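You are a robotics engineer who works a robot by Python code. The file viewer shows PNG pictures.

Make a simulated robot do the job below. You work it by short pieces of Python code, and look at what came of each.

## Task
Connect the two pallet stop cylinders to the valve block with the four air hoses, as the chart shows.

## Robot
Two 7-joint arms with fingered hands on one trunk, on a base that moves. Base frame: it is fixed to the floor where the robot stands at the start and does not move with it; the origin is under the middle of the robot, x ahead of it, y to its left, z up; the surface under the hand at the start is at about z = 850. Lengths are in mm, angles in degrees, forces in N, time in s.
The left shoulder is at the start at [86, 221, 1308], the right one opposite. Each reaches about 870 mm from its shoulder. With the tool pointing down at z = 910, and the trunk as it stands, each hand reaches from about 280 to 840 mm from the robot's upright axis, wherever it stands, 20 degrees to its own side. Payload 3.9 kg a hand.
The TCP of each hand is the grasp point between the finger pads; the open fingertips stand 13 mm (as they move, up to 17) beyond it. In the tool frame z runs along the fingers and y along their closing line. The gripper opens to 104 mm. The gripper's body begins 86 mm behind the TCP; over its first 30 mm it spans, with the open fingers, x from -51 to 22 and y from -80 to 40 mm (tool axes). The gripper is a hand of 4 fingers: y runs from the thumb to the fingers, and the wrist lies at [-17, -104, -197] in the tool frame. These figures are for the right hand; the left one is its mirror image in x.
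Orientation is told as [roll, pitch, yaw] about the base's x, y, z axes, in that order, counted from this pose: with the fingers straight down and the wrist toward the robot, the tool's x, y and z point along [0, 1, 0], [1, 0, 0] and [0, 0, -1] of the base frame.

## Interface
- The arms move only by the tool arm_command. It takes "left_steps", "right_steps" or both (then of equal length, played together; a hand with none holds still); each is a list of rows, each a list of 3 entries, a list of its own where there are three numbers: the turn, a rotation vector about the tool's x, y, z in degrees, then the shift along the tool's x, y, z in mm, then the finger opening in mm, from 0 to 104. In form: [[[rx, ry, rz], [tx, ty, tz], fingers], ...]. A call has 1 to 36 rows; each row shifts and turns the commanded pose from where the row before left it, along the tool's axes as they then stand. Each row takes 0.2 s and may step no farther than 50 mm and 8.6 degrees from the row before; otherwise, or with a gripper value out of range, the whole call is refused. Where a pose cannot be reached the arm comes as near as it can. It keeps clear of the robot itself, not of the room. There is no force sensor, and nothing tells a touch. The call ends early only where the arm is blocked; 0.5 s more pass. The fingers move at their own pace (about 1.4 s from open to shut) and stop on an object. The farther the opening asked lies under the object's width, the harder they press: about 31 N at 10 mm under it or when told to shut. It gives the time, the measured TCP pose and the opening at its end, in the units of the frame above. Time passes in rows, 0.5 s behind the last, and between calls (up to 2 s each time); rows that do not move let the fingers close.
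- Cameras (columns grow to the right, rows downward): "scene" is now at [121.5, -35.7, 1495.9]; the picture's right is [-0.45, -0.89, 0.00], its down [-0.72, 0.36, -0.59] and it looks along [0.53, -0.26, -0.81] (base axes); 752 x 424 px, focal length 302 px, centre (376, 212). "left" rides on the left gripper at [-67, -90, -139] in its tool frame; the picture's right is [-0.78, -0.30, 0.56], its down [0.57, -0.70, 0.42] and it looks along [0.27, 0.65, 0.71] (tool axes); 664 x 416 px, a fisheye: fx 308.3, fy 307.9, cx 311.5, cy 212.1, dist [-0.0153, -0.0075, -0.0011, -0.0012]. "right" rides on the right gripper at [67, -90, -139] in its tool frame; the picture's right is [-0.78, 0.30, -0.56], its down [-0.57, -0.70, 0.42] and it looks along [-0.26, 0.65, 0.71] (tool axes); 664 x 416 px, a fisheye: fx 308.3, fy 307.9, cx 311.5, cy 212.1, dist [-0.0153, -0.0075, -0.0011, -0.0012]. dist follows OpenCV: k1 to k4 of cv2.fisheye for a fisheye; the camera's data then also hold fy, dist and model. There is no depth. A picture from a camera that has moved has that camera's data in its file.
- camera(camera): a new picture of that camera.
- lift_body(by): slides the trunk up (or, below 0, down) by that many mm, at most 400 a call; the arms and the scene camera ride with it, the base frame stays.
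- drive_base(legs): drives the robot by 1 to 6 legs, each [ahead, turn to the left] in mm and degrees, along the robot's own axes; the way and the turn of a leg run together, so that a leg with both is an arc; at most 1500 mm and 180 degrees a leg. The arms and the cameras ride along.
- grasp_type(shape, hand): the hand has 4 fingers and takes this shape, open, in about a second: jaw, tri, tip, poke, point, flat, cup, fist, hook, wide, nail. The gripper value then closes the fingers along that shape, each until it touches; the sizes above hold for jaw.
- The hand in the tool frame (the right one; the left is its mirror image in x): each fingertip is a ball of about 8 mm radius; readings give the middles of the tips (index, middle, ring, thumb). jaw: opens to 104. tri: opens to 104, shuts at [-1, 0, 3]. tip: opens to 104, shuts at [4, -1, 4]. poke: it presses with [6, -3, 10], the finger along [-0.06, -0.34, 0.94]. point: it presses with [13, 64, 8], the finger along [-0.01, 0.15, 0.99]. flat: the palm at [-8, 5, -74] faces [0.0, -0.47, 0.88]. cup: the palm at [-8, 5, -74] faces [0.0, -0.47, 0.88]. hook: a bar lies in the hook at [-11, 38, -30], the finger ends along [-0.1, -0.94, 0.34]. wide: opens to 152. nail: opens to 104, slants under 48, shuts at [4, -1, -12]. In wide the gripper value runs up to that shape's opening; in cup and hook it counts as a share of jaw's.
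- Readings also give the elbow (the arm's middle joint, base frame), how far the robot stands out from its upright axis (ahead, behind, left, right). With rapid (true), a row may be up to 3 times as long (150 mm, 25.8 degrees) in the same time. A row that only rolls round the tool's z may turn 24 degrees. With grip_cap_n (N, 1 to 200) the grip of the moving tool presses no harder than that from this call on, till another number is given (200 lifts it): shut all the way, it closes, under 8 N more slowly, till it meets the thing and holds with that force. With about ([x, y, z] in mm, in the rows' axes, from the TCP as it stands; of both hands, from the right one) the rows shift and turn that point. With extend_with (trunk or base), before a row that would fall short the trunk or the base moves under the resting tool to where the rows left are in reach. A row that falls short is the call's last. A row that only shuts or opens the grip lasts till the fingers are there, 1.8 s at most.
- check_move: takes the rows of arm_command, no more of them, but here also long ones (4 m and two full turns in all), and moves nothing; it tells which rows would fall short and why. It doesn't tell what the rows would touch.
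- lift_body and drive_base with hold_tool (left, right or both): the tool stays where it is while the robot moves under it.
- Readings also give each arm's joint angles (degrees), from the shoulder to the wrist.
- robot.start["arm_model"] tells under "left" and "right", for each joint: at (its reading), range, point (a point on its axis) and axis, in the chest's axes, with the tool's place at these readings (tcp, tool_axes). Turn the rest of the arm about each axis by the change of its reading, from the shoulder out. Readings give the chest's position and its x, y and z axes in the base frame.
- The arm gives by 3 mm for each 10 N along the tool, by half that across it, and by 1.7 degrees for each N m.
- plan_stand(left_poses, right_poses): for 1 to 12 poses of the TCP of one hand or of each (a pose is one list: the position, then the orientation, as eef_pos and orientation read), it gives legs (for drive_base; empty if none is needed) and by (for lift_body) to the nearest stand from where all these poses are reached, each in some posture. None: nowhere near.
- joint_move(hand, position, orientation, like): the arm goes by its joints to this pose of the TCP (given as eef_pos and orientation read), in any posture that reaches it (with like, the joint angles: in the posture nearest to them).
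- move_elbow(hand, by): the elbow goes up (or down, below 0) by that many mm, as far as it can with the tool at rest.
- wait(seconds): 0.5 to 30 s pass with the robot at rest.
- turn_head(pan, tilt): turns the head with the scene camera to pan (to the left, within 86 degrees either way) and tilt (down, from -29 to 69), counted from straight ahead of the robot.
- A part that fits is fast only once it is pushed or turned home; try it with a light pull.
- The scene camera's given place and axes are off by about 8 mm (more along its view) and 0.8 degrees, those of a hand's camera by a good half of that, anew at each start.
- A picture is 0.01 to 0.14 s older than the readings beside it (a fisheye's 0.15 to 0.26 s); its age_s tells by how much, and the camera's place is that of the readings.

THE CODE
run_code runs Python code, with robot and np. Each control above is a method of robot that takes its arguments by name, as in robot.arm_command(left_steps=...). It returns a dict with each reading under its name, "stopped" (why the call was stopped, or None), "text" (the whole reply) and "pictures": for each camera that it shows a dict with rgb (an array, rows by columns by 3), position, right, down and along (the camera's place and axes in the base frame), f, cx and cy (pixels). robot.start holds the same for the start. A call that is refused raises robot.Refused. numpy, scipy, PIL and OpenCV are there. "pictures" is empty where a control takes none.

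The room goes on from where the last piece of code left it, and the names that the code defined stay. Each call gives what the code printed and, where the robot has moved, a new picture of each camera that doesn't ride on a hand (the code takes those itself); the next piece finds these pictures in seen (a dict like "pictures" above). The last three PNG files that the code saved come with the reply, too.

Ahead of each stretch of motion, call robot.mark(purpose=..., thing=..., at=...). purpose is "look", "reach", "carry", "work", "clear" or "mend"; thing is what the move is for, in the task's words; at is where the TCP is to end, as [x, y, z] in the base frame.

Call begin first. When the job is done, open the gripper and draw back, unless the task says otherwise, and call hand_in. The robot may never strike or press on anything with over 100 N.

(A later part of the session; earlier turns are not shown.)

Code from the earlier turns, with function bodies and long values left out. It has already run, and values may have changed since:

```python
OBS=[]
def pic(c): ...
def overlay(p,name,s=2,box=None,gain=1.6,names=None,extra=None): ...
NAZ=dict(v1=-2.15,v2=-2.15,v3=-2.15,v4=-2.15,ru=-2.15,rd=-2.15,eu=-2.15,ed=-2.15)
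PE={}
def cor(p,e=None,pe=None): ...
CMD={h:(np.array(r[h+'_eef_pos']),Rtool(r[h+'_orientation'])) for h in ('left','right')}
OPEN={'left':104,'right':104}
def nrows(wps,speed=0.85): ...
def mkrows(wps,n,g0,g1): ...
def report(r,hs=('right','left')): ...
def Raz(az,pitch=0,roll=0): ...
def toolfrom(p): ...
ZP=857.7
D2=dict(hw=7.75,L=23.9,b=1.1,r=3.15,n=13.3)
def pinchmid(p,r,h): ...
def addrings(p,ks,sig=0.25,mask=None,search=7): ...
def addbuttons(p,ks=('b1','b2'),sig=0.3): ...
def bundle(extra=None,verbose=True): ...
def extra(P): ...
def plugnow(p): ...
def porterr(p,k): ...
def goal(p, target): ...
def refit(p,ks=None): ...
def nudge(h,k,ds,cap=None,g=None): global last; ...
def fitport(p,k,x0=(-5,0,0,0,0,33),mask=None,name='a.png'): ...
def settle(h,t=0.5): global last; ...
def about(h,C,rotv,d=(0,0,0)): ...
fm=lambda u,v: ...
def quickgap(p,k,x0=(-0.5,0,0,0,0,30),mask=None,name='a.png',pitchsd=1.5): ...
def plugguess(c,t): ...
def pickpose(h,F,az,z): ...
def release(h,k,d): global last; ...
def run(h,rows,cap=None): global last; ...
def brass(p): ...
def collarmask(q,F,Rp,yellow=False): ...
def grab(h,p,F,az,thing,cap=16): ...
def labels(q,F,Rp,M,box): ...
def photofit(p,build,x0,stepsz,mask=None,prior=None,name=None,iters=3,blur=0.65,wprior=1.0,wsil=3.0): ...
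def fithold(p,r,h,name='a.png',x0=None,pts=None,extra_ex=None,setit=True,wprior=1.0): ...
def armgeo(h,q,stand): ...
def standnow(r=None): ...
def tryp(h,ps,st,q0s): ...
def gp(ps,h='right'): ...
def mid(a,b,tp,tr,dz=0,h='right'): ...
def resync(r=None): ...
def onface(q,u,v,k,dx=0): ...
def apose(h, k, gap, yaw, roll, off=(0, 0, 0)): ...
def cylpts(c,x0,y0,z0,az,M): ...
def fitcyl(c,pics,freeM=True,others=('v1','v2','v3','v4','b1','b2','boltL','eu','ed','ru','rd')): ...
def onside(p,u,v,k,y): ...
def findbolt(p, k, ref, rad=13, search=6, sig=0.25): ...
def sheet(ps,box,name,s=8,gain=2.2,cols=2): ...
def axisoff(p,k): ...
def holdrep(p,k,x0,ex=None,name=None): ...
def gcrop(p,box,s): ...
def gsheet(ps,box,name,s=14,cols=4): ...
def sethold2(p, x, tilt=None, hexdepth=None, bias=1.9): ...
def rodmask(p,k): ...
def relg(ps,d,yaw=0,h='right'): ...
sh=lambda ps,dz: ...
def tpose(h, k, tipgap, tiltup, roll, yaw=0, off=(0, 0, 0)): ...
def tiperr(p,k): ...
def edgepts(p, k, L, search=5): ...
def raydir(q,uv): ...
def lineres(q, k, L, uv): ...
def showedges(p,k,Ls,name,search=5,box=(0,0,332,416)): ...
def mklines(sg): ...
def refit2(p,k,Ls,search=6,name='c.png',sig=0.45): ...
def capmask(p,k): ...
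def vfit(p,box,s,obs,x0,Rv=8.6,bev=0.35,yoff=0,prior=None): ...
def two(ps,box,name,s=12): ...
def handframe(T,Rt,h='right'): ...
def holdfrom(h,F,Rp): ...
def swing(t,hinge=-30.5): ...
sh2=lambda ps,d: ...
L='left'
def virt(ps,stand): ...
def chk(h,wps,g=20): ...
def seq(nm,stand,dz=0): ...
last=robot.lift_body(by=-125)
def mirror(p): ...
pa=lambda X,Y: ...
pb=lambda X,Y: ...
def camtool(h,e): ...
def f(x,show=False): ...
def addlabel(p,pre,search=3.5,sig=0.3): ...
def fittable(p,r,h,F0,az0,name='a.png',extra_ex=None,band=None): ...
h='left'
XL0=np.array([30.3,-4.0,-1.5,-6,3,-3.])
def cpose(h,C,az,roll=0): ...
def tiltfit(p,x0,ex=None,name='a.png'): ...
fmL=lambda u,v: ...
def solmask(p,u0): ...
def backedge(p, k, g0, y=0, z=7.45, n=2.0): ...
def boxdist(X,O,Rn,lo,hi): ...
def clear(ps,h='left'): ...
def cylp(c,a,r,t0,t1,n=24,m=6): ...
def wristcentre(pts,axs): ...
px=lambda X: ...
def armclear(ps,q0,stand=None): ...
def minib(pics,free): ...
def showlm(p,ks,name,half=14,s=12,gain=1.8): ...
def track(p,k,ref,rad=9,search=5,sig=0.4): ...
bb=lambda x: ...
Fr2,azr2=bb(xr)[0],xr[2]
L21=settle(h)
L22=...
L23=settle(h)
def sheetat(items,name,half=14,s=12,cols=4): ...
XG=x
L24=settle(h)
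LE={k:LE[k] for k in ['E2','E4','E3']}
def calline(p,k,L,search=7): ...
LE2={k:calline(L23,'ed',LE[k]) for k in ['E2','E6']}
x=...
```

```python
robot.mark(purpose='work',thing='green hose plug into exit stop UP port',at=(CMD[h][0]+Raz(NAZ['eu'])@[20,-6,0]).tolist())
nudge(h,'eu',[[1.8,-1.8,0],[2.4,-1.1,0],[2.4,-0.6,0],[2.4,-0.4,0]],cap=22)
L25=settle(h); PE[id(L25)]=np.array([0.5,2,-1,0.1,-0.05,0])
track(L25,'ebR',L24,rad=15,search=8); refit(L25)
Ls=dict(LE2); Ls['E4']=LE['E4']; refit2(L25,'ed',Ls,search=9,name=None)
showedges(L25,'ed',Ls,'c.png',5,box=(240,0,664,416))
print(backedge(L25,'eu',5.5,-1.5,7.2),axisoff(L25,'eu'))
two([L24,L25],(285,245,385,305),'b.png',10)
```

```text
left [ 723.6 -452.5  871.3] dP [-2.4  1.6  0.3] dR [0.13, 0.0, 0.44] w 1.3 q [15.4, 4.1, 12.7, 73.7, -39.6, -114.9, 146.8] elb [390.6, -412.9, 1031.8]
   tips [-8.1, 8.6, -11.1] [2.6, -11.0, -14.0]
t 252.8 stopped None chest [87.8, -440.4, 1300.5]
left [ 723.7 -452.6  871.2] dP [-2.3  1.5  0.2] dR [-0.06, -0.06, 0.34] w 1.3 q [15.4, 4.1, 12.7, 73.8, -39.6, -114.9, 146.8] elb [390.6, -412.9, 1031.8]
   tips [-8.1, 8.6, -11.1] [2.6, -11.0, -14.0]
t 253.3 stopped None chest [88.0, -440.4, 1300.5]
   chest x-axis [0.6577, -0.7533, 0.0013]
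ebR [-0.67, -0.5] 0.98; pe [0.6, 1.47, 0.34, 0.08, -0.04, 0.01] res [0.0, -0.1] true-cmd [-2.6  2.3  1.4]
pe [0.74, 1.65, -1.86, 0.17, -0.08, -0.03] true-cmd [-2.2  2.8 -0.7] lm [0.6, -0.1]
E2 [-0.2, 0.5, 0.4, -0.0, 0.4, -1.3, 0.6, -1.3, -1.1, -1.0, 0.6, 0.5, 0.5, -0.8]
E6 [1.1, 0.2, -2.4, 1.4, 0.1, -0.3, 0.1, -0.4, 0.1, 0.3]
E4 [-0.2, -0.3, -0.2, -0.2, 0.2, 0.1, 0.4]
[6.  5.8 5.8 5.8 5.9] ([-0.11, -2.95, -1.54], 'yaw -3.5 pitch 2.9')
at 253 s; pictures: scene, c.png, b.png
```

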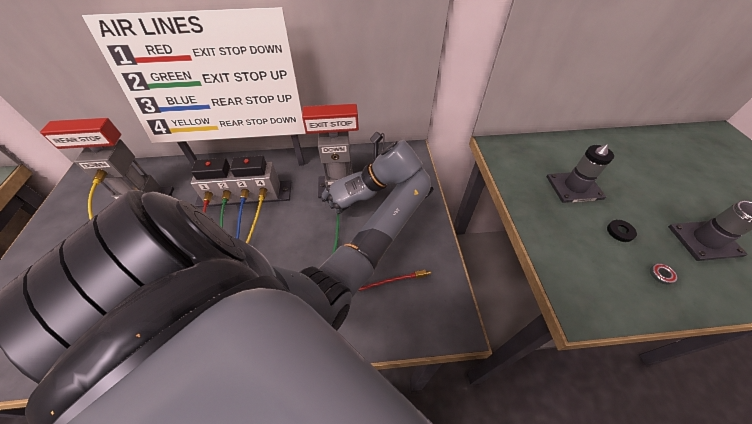

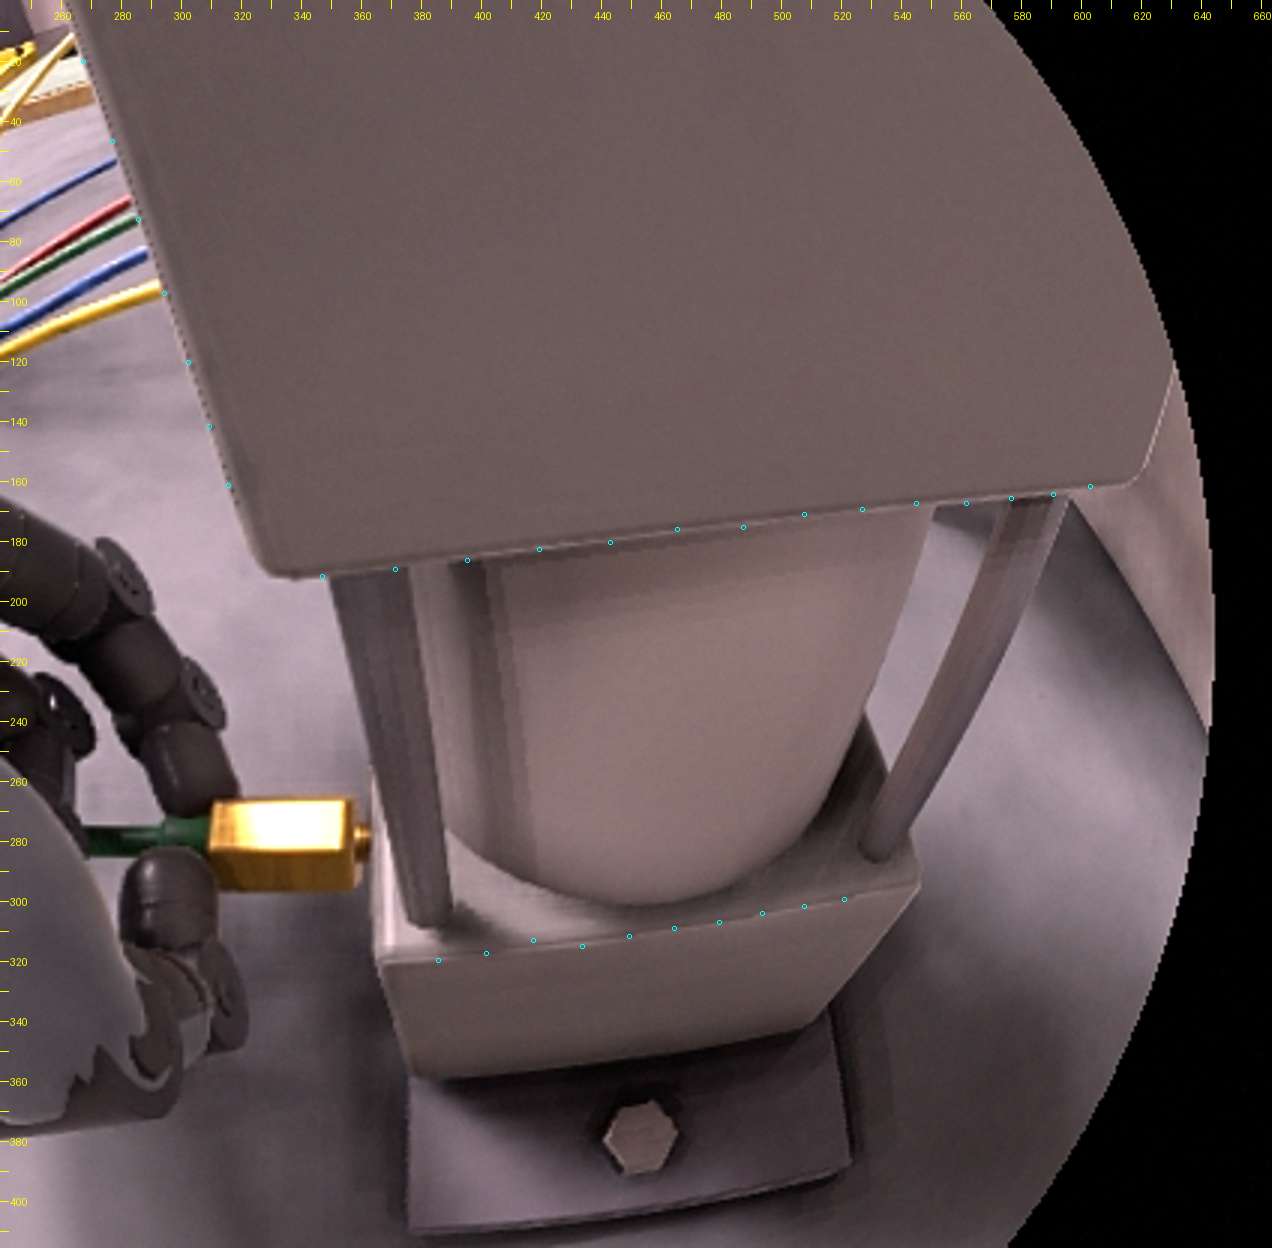

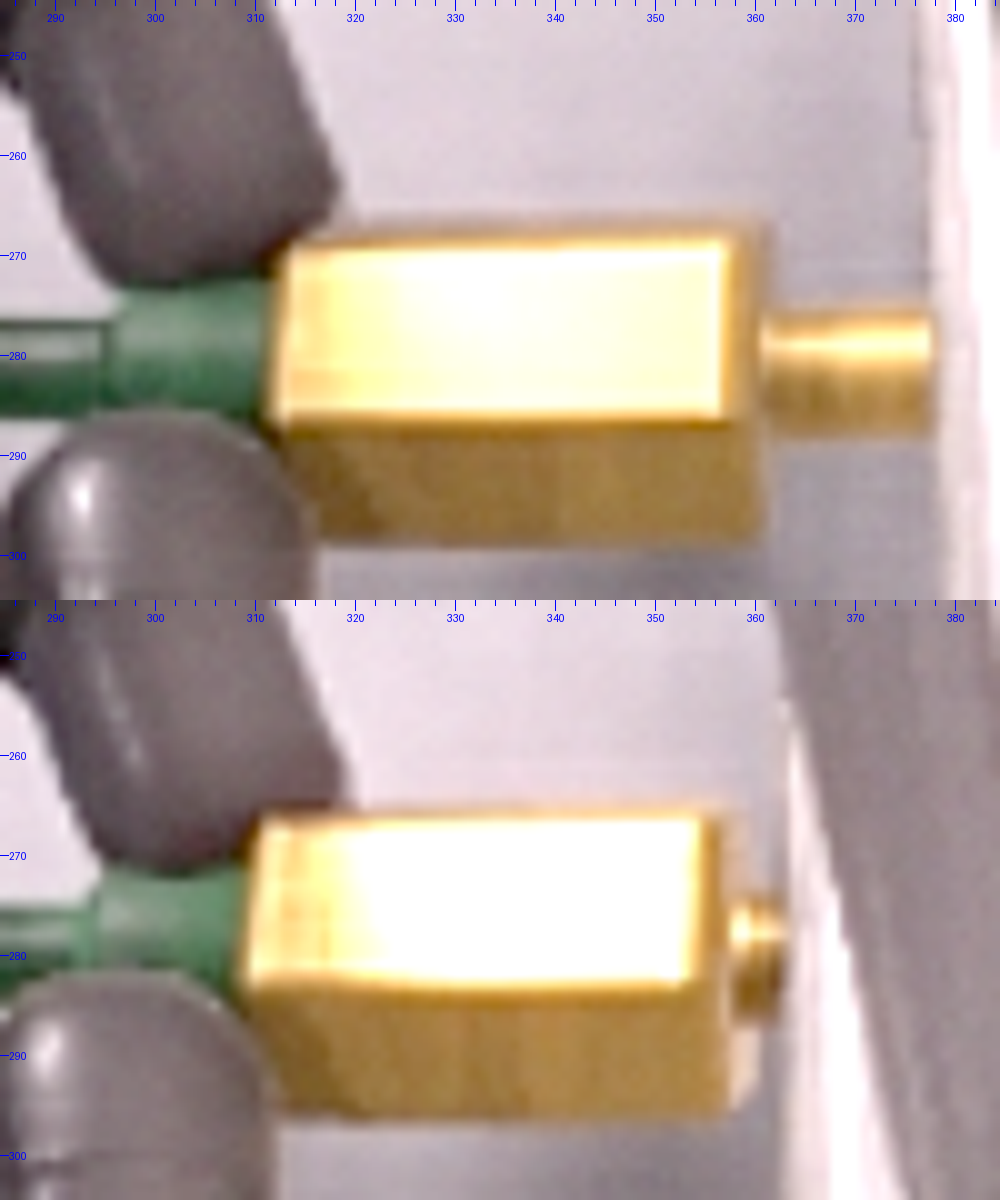

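```python
nudge(h,'eu',[[2.4,-0.8,0],[2.4,-0.7,0],[2.4,-0.5,0],[2.4,-0.3,0],[1.5,-0.1,0],[0.9,0,0]],cap=22)
def efit(p,ref,pe0=(0.5,2,-1.5,0.1,-0.05,0)):
    PE[id(p)]=np.array(pe0,float); track(p,'ebR',ref,rad=15,search=8); refit(p); refit2(p,'ed',Ls,search=12,name=None)
L26=settle(h); efit(L26,L25)
showedges(L26,'ed',Ls,'c.png',5,box=(200,0,664,416))
print(backedge(L26,'eu',0.3,-1.5,7.2),axisoff(L26,'eu'))
two([L25,L26],(285,245,385,305),'b.png',10)
```

```text
left [ 729.1 -455.5  872.8] dP [-8.8  1.5  1.8] dR [-0.0, 0.06, 0.65] w 1.0 q [17.1, 4.9, 13.2, 71.2, -39.0, -114.5, 147.2] elb [398.7, -417.5, 1035.0]
   tips [-8.1, 8.2, -10.1] [3.1, -9.6, -13.7]
t 254.7 stopped None chest [85.0, -439.2, 1300.4]
left [ 729.1 -455.5  872.8] dP [-8.8  1.5  1.8] dR [-0.0, 0.06, 0.65] w 1.0 q [17.1, 4.9, 13.2, 71.2, -39.0, -114.5, 147.2] elb [398.7, -417.5, 1035.0]
   tips [-8.1, 8.2, -10.1] [3.1, -9.6, -13.7]
t 255.2 stopped None chest [84.9, -439.4, 1300.4]
   chest x-axis [0.6575, -0.7534, 0.0026]
ebR [-0.95, 1.15] 0.99; pe [0.77, 2.09, 0.43, 0.1, -0.04, 0.0] res [0.0, -0.2] true-cmd [-7.4  3.   0. ]
pe [0.52, 2.12, 0.05, 0.14, -0.08, 0.03] true-cmd [-7.6  3.1 -0.3] lm [1.1, -0.0]
E2 [0.2, 0.6, -0.7, 0.7, 1.3, -0.8, -1.0, -0.6, -0.5, -0.5, -0.6, 1.0, 1.1, -0.3]
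E6 [1.1, -0.0, -2.4, 1.4, 0.3, -0.5, -0.1, 0.4, 0.1, 0.3]
E4 [-0.5, -0.4, -2.0, 1.2, -0.0, 0.2, 2.7]
[-0.1 -0.1  0.1  0.1 -0.1] ([0.07, -0.8, -2.37], 'yaw -3.8 pitch 3.1')
at 255 s; pictures: scene, c.png, b.png
```

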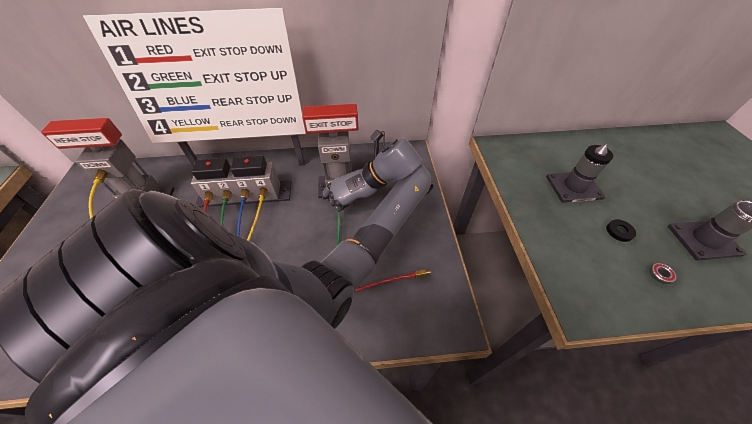

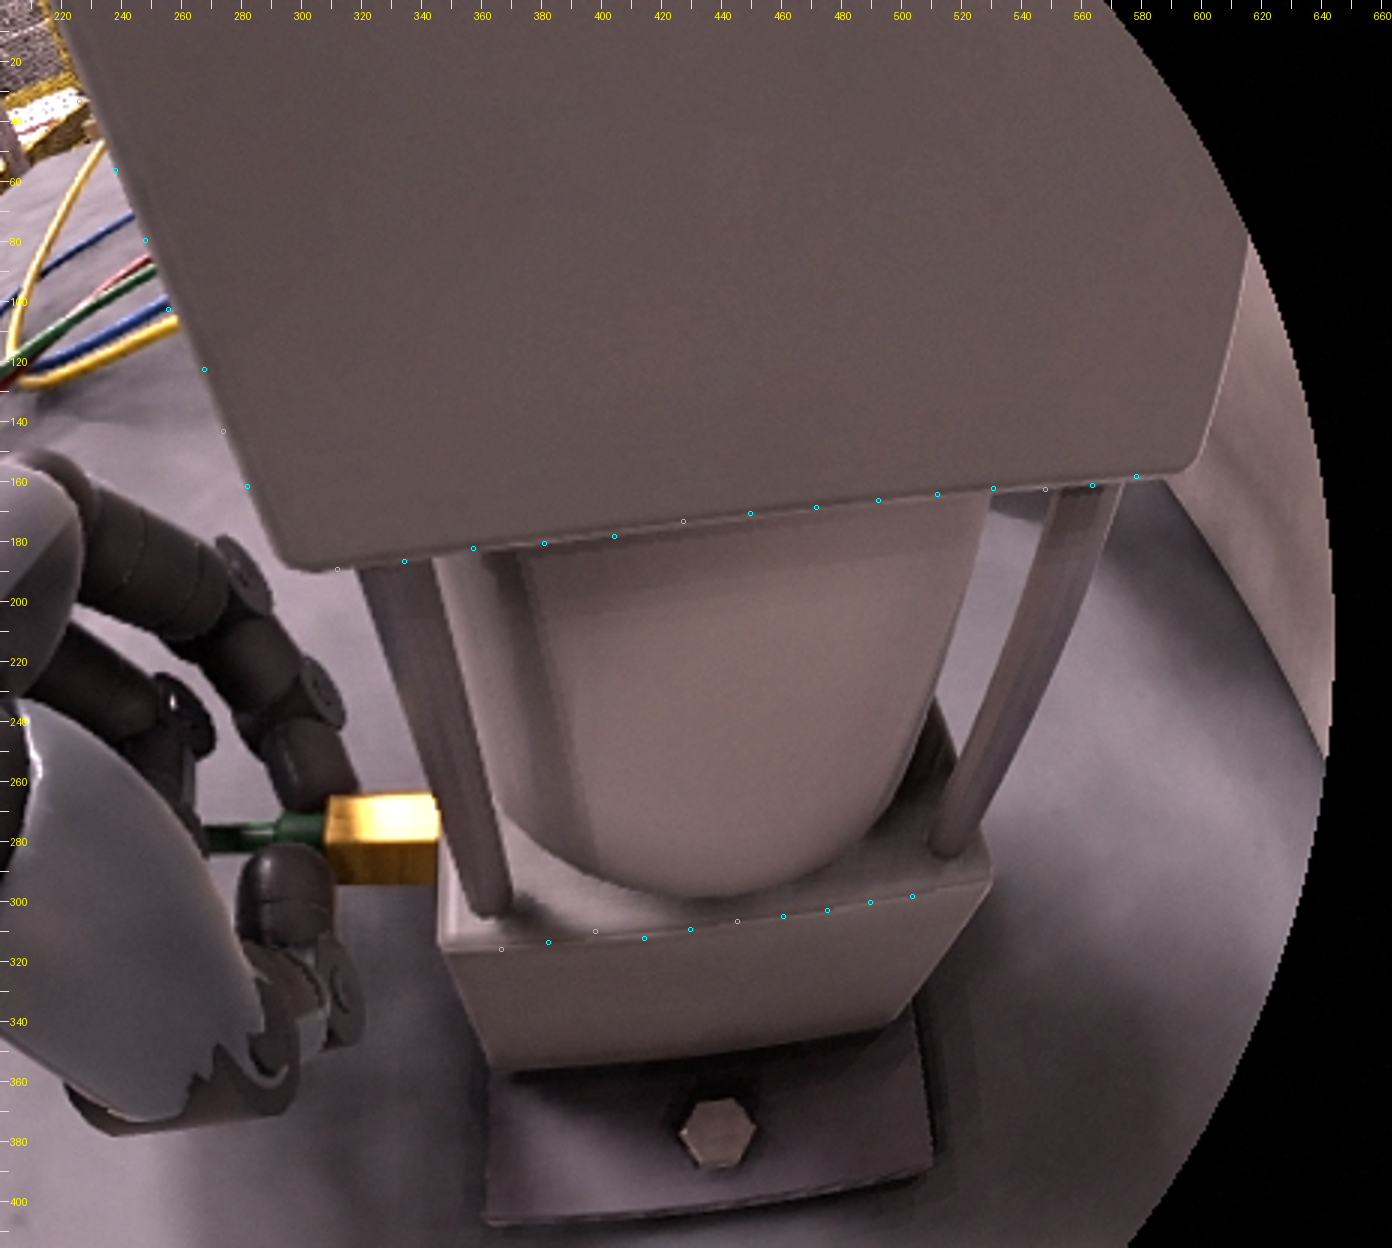

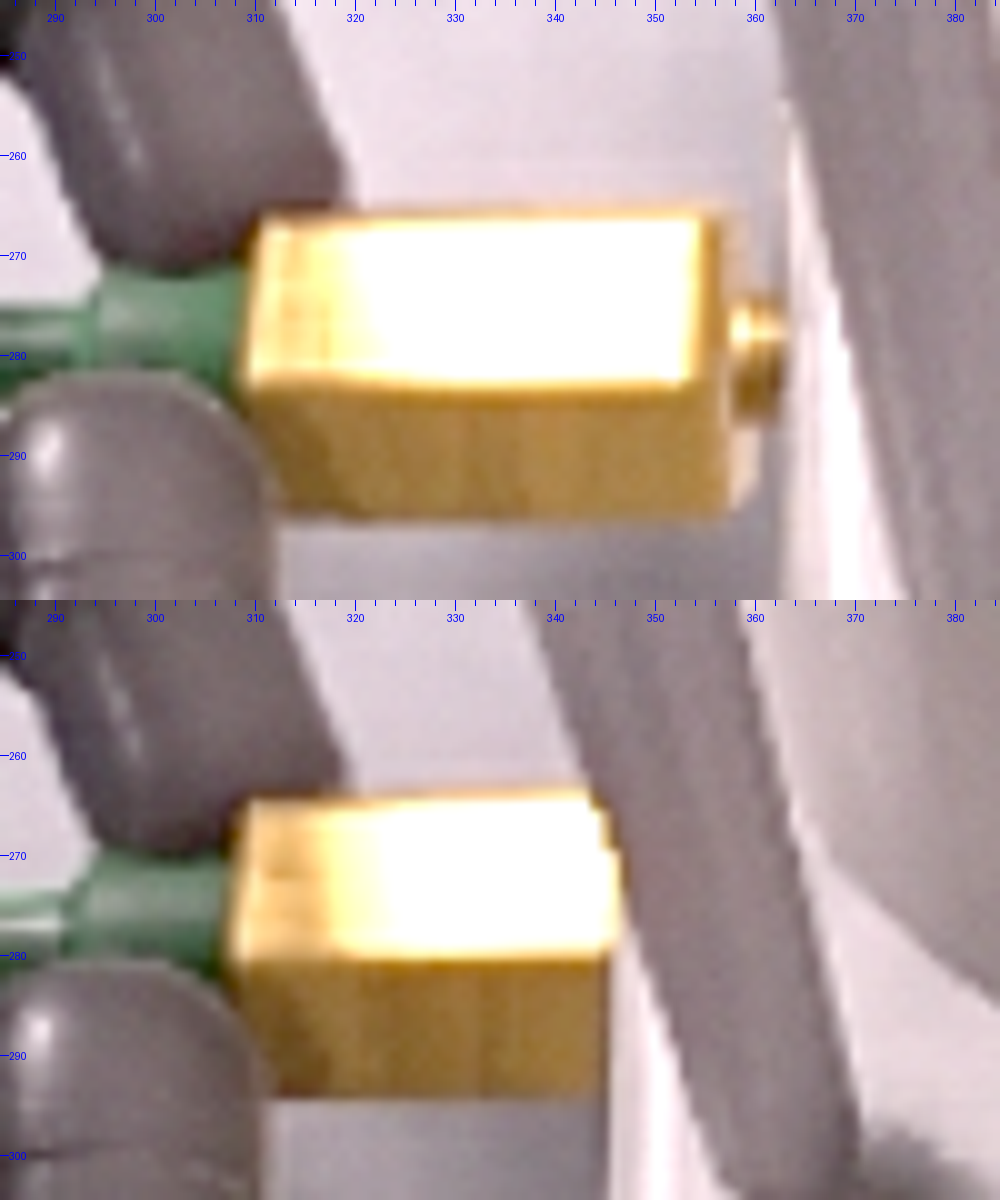

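```python
robot.mark(purpose='work',thing='light pull on green plug in exit stop UP port',at=(CMD[h][0]+Raz(NAZ['eu'])@[-13,3.6,0]).tolist())
nudge(h,'eu',[[-4,1.3,0],[-4,1.3,0],[-3,0.8,0],[-2.0,0.2,0],[0,0,0]],cap=16)
L27=pic(h); efit(L27,L26)
print(backedge(L27,'eu',0.3,-1.5,7.2),axisoff(L27,'eu'))
two([L26,L27],(285,245,385,305),'b.png',10)
S21=pic('scene')
overlay(S21,'a.png',10,(345,250,445,310),names=[],extra={'Fr':Fr2,'t':Fr2+Raz(azr2)[:,0]*13,'c':Fr2-Raz(azr2)[:,0]*29})
```

```text
left [ 727.6 -453.   870.6] dP [ 2.6 -0.1 -0.4] dR [-0.03, -0.16, 0.03] w 0.8 q [15.6, 4.3, 12.9, 73.5, -39.7, -114.5, 146.5] elb [390.2, -415.9, 1030.7]
   tips [-6.9, 7.0, -9.6] [1.6, -10.9, -13.6]
t 256.7 stopped None chest [90.2, -441.0, 1301.4]
ebR [-3.07, -1.03] 0.99; pe [1.54, 0.95, 0.38, 0.05, -0.08, -0.01] res [0.1, -0.1] true-cmd [ 3.6  0.3 -0.2]
pe [1.67, 0.96, -0.65, 0.09, -0.1, 0.15] true-cmd [ 3.5  0.3 -1.2] lm [0.3, -0.2]
[ 0.1  0.2 -0.5 -0.4 -0.3] ([-0.05, -1.81, -1.26], 'yaw -3.3 pitch 2.7')
at 257 s; pictures: scene, b.png, a.png
```

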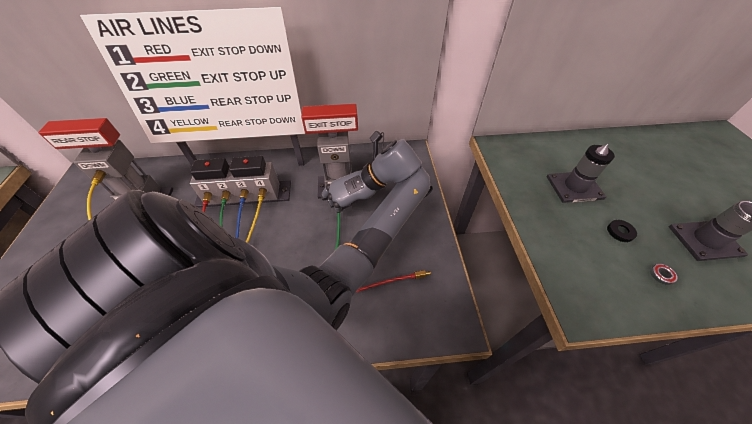

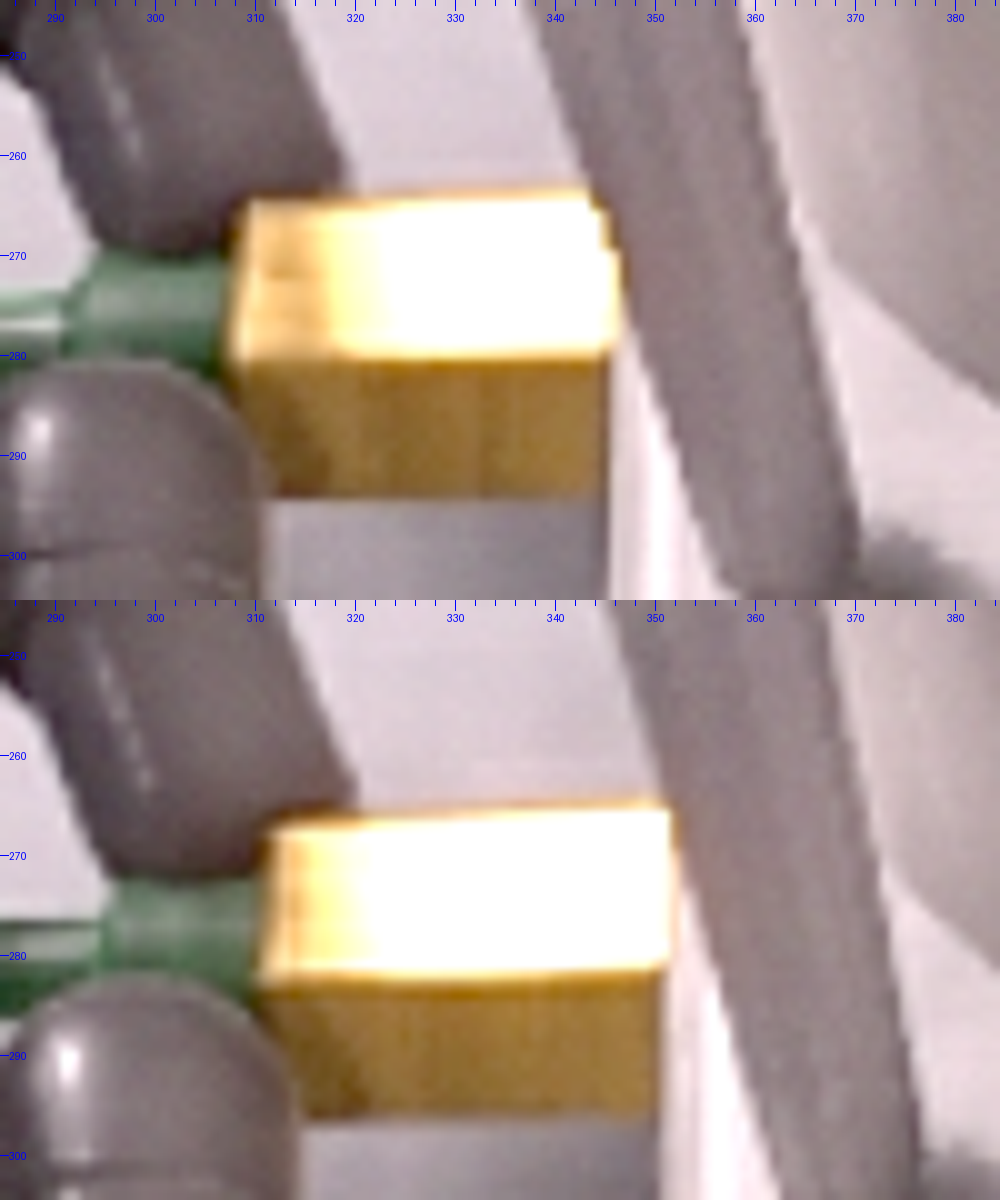

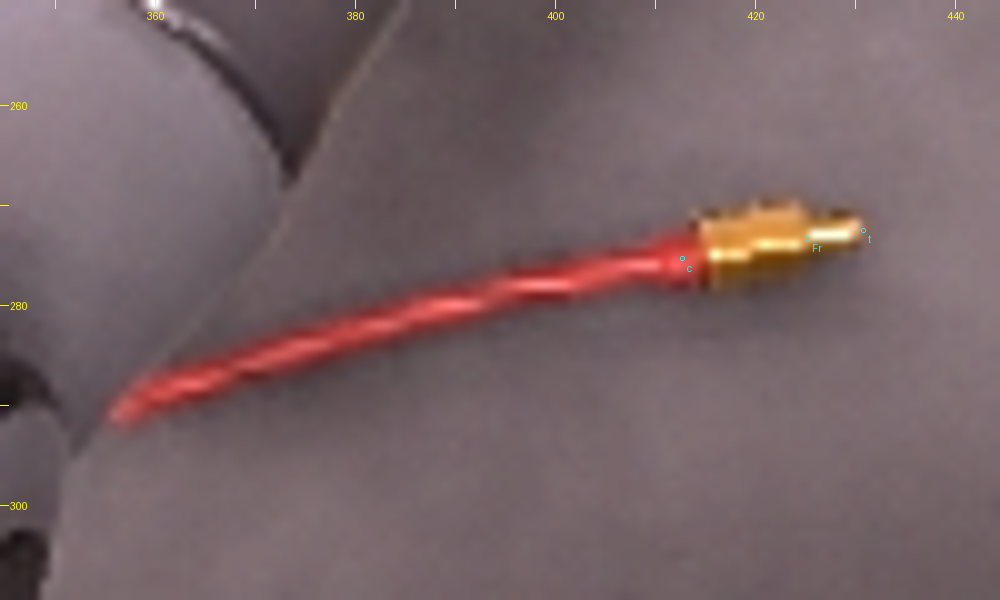

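```python
Rn=Raz(NAZ['eu'])
r0=(CMD[h][0]+Rn@[2.8,0,0],CMD[h][1])
r1=relg(r0,Rn@[-11,0,1],h=L); r2=relg(r0,Rn@[-28,-2,17],-9,h=L); r3=relg(r0,Rn@[-70,-25,48],-32,h=L)
hv=pickpose(h,Fr2,azr2,ZP+25); hv=(hv[0]+[-1.2,1.5,1.2],hv[1])
r4=cpose(h,[560,-555,922],-76); r5=(hv[0]+[14,10,16],hv[1])
for w in [r1,r2,r3,r4,r5,hv]: print(np.round(gp(w,h)),clear(w)[0])
pk=pickpose(h,Fr2,azr2,855)
print(chk(h,[r0,r1,r2,r3,r4,r5,hv,pk]))
for ROLL_ in [20,28]:
    w1=cpose(h,[540,-580,895],-72,5); w2=cpose(h,[600,-520,945],-50,14); w3=cpose(h,[650,-465,985],-30,ROLL_-4); ap=apose(h,'ed',45,-16,ROLL_); hm=tpose(h,'ed',-22,0,ROLL_)
    print(ROLL_,chk(h,[r0,r1,r2,r3,r4,r5,hv,pk,hv,w1,w2,w3,ap,hm]))
    for w in [w1,w2,w3,ap,tpose(h,'ed',3.5,0,ROLL_),tpose(h,'ed',-15,0,ROLL_),tpose(h,'ed',-15,-8,ROLL_)]:
        st=list(standnow()); st[3]+=125
        print(np.round(gp(w,h)),clear(w)[0],armclear(w,[0,7,0,92,-36,-112,140],st)[1:3],armclear(w,[0,7,0,92,-36,-112,140])[1:3])
```

```text
[ 717. -456.  885.] {'wrist': 126, 'mid': 96, 'cam': 48, 'back': 91, 'knuckle': 74, 'thumb': 36}
[ 700. -457.  901.] {'wrist': 154, 'mid': 121, 'cam': 60, 'back': 108, 'knuckle': 86, 'thumb': 61}
[ 657. -479.  932.] {'wrist': 231, 'mid': 188, 'cam': 140, 'back': 144, 'knuckle': 111, 'thumb': 129}
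[ 562. -554.  924.] {'wrist': 321, 'mid': 275, 'cam': 270, 'back': 199, 'knuckle': 167, 'thumb': 251}
[ 508. -595.  900.] {'wrist': 370, 'mid': 326, 'cam': 348, 'back': 244, 'knuckle': 219, 'thumb': 318}
[ 494. -605.  884.] {'wrist': 384, 'mid': 341, 'cam': 365, 'back': 260, 'knuckle': 235, 'thumb': 334}
every row is in reach
20 every row is in reach
[ 541. -579.  897.] {'wrist': 357, 'mid': 311, 'cam': 307, 'back': 232, 'knuckle': 196, 'thumb': 283} ([-17.0, 11.0, -32.0, 94.0, -39.0, -82.0, 136.0], np.float64(0.0)) ([-17.0, 14.0, -32.0, 117.0, -37.0, -99.0, 124.0], np.float64(0.0))
[ 601. -519.  947.] {'wrist': 313, 'mid': 263, 'cam': 231, 'back': 197, 'knuckle': 158, 'thumb': 205} ([-14.0, 9.0, -22.0, 95.0, -43.0, -96.0, 142.0], np.float64(0.0)) ([-15.0, -2.0, -16.0, 113.0, -55.0, -103.0, 120.0], np.float64(0.0))
[ 650. -463.  987.] {'wrist': 238, 'mid': 203, 'cam': 138, 'back': 162, 'knuckle': 127, 'thumb': 128} ([-7.0, -0.0, -4.0, 93.0, -49.0, -103.0, 139.0], np.float64(0.0)) ([-2.0, -13.0, 6.0, 109.0, -67.0, -106.0, 115.0], np.float64(0.1))
[ 685. -447.  997.] {'wrist': 186, 'mid': 157, 'cam': 84, 'back': 134, 'knuckle': 102, 'thumb': 80} ([4.0, -7.0, 13.0, 82.0, -60.0, -103.0, 139.0], np.float64(0.0)) ([11.0, -14.0, 20.0, 98.0, -74.0, -107.0, 118.0], np.float64(0.1))
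[ 712. -456.  997.] {'wrist': 142, 'mid': 110, 'cam': 46, 'back': 106, 'knuckle': 84, 'thumb': 41} ([25.0, -11.0, 38.0, 64.0, -72.0, -104.0, 147.0], np.float64(0.0)) ([31.0, -17.0, 43.0, 82.0, -85.0, -109.0, 128.0], np.float64(0.1))
[ 730. -457.  997.] {'wrist': 131, 'mid': 94, 'cam': 45, 'back': 89, 'knuckle': 66, 'thumb': 28} ([27.0, -8.0, 38.0, 60.0, -70.0, -104.0, 147.0], np.float64(0.0)) ([35.0, -15.0, 46.0, 78.0, -86.0, -107.0, 128.0], np.float64(0.1))
[ 731. -459. 1003.] {'wrist': 121, 'mid': 80, 'cam': 43, 'back': 85, 'knuckle': 63, 'thumb': 26} ([37.0, -8.0, 53.0, 53.0, -79.0, -104.0, 142.0], np.float64(0.0)) ([45.0, -15.0, 61.0, 73.0, -95.0, -107.0, 124.0], np.float64(0.1))
28 every row is in reach
[ 541. -579.  897.] {'wrist': 357, 'mid': 311, 'cam': 307, 'back': 232, 'knuckle': 196, 'thumb': 283} ([-17.0, 11.0, -32.0, 94.0, -39.0, -82.0, 136.0], np.float64(0.0)) ([-17.0, 14.0, -32.0, 117.0, -37.0, -99.0, 124.0], np.float64(0.0))
[ 601. -519.  947.] {'wrist': 313, 'mid': 263, 'cam': 231, 'back': 197, 'knuckle': 158, 'thumb': 205} ([-14.0, 9.0, -22.0, 95.0, -43.0, -96.0, 142.0], np.float64(0.0)) ([-15.0, -2.0, -16.0, 113.0, -55.0, -103.0, 120.0], np.float64(0.0))
[ 650. -464.  987.] {'wrist': 250, 'mid': 208, 'cam': 151, 'back': 167, 'knuckle': 130, 'thumb': 131} ([-6.0, -2.0, -4.0, 87.0, -58.0, -103.0, 141.0], np.float64(0.0)) ([-3.0, -12.0, 4.0, 105.0, -73.0, -105.0, 118.0], np.float64(0.0))
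[ 685. -447.  998.] {'wrist': 196, 'mid': 162, 'cam': 96, 'back': 136, 'knuckle': 105, 'thumb': 82} ([6.0, -8.0, 14.0, 75.0, -68.0, -103.0, 142.0], np.float64(0.0)) ([10.0, -14.0, 19.0, 94.0, -80.0, -106.0, 121.0], np.float64(0.1))
[ 712. -456.  998.] {'wrist': 153, 'mid': 117, 'cam': 60, 'back': 105, 'knuckle': 84, 'thumb': 44} ([28.0, -11.0, 43.0, 56.0, -81.0, -104.0, 150.0], np.float64(0.0)) ([32.0, -16.0, 44.0, 77.0, -92.0, -108.0, 130.0], np.float64(0.1))
[ 730. -457.  998.] {'wrist': 142, 'mid': 101, 'cam': 59, 'back': 88, 'knuckle': 66, 'thumb': 32} ([31.0, -7.0, 43.0, 51.0, -79.0, -104.0, 151.0], np.float64(0.0)) ([35.0, -15.0, 48.0, 73.0, -93.0, -107.0, 131.0], np.float64(0.1))
[ 731. -460. 1002.] {'wrist': 134, 'mid': 90, 'cam': 58, 'back': 83, 'knuckle': 64, 'thumb': 30} ([40.0, -7.0, 60.0, 44.0, -90.0, -105.0, 148.0], np.float64(0.0)) ([46.0, -15.0, 63.0, 67.0, -102.0, -107.0, 128.0], np.float64(0.1))
at 257 s; pictures: scene
```

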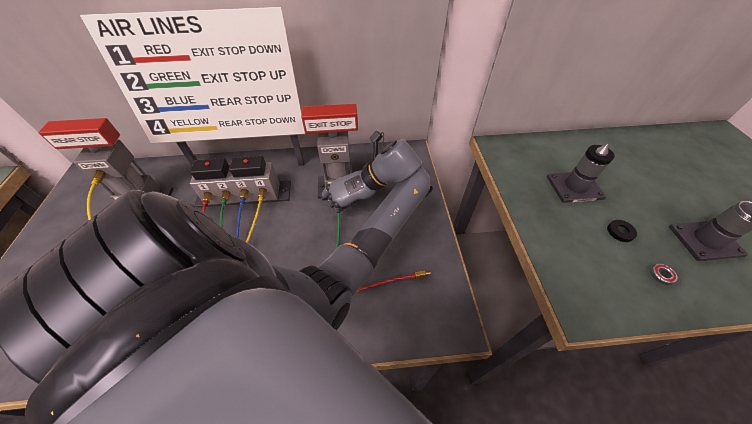

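```python
R=CMD[h][1]
rel_rows=[[[0,0,0],(R.T@(Rn@[2.8,0,0])).tolist(),0],[[0,0,0],[0,0,0],18]]
wp=[r0,r1,r2,r3,r4,r5,hv]; n=nrows(wp,0.8); rows=mkrows(wp,n,18,22)
txt=robot.check_move(left_steps=rel_rows+rows)['text'].split('\n')[0]; print(n,txt)
if 'every row' in txt:
    robot.mark(purpose='clear',thing='green hose plug in exit stop UP port',at=r2[0].tolist())
    run(h,rel_rows); CMD[h]=r0; report(last,[h])
    robot.mark(purpose='reach',thing='red hose free plug',at=hv[0].tolist())
    run(h,rows); CMD[h]=hv; OPEN[h]=22; report(last,[h])
    L28=settle(h)
    overlay(L28,'a.png',2,names=['eu','ed','v1','v2','v3','v4','b1','b2','ebR','eqFR'],extra={'Fr':Fr2})
```

```text
18 every row is in reach
left [ 729.2 -453.9  870.8] dP [ 1.4 -0.9 -0.2] dR [-0.06, -0.06, -0.06] w 21.3 q [15.9, 4.5, 12.9, 73.1, -39.6, -114.3, 146.5] elb [396.1, -414.9, 1034.8]
   tips [-8.9, 17.3, -12.3] [-0.8, -19.3, -13.7]
t 257.9 stopped None chest [90.0, -440.8, 1301.3]
left [ 495.5 -605.3  871.2] dP [0.4 0.2 0.6] dR [0.05, -0.37, 0.04] w 22.2 q [-24.5, 16.1, -36.3, 120.8, -38.4, -81.2, 110.9] elb [274.7, -229.5, 1036.4]
   tips [-8.4, 18.5, -11.5] [-2.0, -20.2, -12.9]
t 262.0 stopped None chest [88.7, -441.2, 1302.1]
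left [ 495.5 -605.3  871.1] dP [0.4 0.2 0.5] dR [-0.04, -0.41, 0.05] w 22.2 q [-24.5, 16.1, -36.3, 120.8, -38.3, -81.2, 110.9] elb [274.7, -229.5, 1036.4]
   tips [-8.4, 18.5, -11.5] [-2.0, -20.2, -12.9]
t 262.5 stopped None chest [88.7, -441.2, 1302.1]
   chest x-axis [0.6575, -0.7534, -0.0001]
at 262 s; pictures: scene, a.png
```

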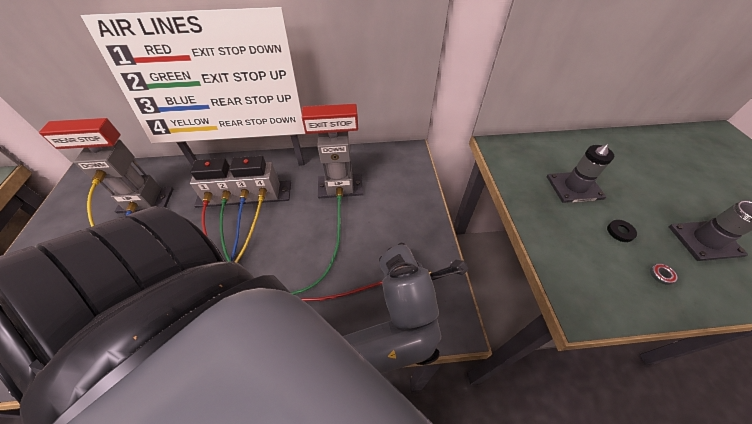

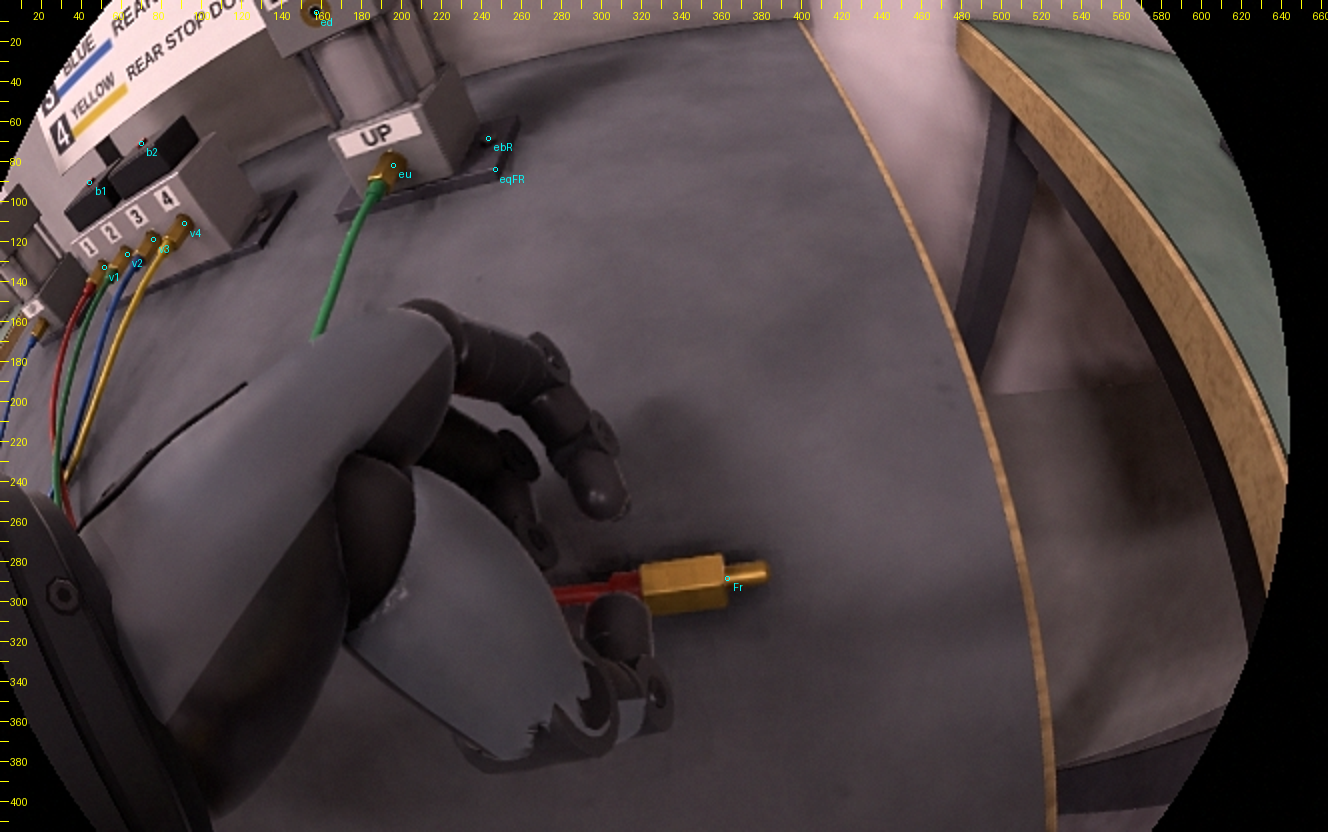

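```python
addbuttons(L28,sig=0.8); addlabel(L28,'elU'); refit(L28)
F,az=fittable(L28,last,h,Fr2+[0.5,1,0],azr2,name='c.png')
xz,e,sd=photofit(L28,lambda x:(np.array([x[0],x[1],x[3]]),Raz(x[2]),D2),[F[0],F[1],az,ZP],[.2,.2,.7,.3],mask=lambda u,v:(u<318)|(np.hypot(u-307,v-312)<19),iters=2); print(xz,e)
print(toolfrom(L28)[0]-CMD[h][0],F,az)
if np.linalg.norm(F-Fr2)<4 and abs(PE.get(id(L28),np.zeros(6))[2]+0.4)<0.9:
    grab(h,L28,F,az,'red hose free plug')
    L29=settle(h); addbuttons(L29,sig=0.8); addlabel(L29,'elU'); refit(L29)
    x,F_,Rp_=fithold(L29,last,h,'a.png',x0=np.array(XL0,float),setit=False)
    two([L21,L29],(280,245,400,320),'b.png',8)
```

```text
b1 [0.14, -0.02]; b2 [0.21, -0.12]; 
elU ragged
pe [-0.07, 0.07, 0.03, 0.01, -0.0, 0.02] res [0.0, -0.1, -0.1, 0.1] true-cmd [ 0.9 -1.1 -0.1]
table fit [496.22, -634.92, -86.39] 0.169 [496.26, -634.91, -86.64] 0.198
[ 495.4 -635.1  -86.6  860. ] 0.1877910107700192
[ 0.9 -1.1 -0.1] [ 496.2 -634.9  857.7] -86.51204174260351
left [ 494.9 -607.1  843.2] dP [ 0.1 -1.8 -0.9] dR [-0.22, -0.01, 0.11] w 8.5 q [-24.4, 15.1, -35.9, 116.0, -38.9, -78.5, 114.0] elb [273.9, -232.0, 1032.9]
   tips [-8.3, 7.4, -13.2] [-1.7, -13.4, -14.7]
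t 264.9 stopped None chest [88.6, -441.1, 1302.1]
left [ 497.  -606.2  857.3] dP [ 2.2 -0.9 -0.8] dR [-0.22, -0.01, 0.11] w 4.7 q [-24.7, 14.9, -35.8, 118.3, -38.8, -80.1, 112.4] elb [271.6, -230.0, 1032.9]
   tips [-7.9, 8.3, -11.9] [0.2, -14.3, -13.8]
t 266.1 stopped None chest [88.7, -441.1, 1302.1]
left [ 496.9 -606.1  856.9] dP [ 2.1 -0.8 -1.2] dR [0.0, -0.03, -0.0] w 4.7 q [-24.7, 14.9, -35.8, 118.3, -38.8, -80.1, 112.4] elb [271.2, -231.4, 1037.1]
   tips [-7.9, 8.3, -11.9] [0.2, -14.3, -13.8]
t 266.6 stopped None chest [88.7, -441.1, 1302.1]
   chest x-axis [0.6575, -0.7534, -0.0001]
b1 [-0.1, -0.98]; b2 [-0.04, -1.02]; 
elU ragged
pe [-0.21, 0.14, -0.42, -0.07, 0.06, 0.05] res [0.1, 0.2, 0.0, 0.2] true-cmd [-0.2 -1.6 -1.4]
hold [30.49, -3.34, 0.17, -3.57, 2.65, -2.66] 0.224 prior [-3.34, -0.5]
at 267 s; pictures: scene, c.png, a.png, b.png
```

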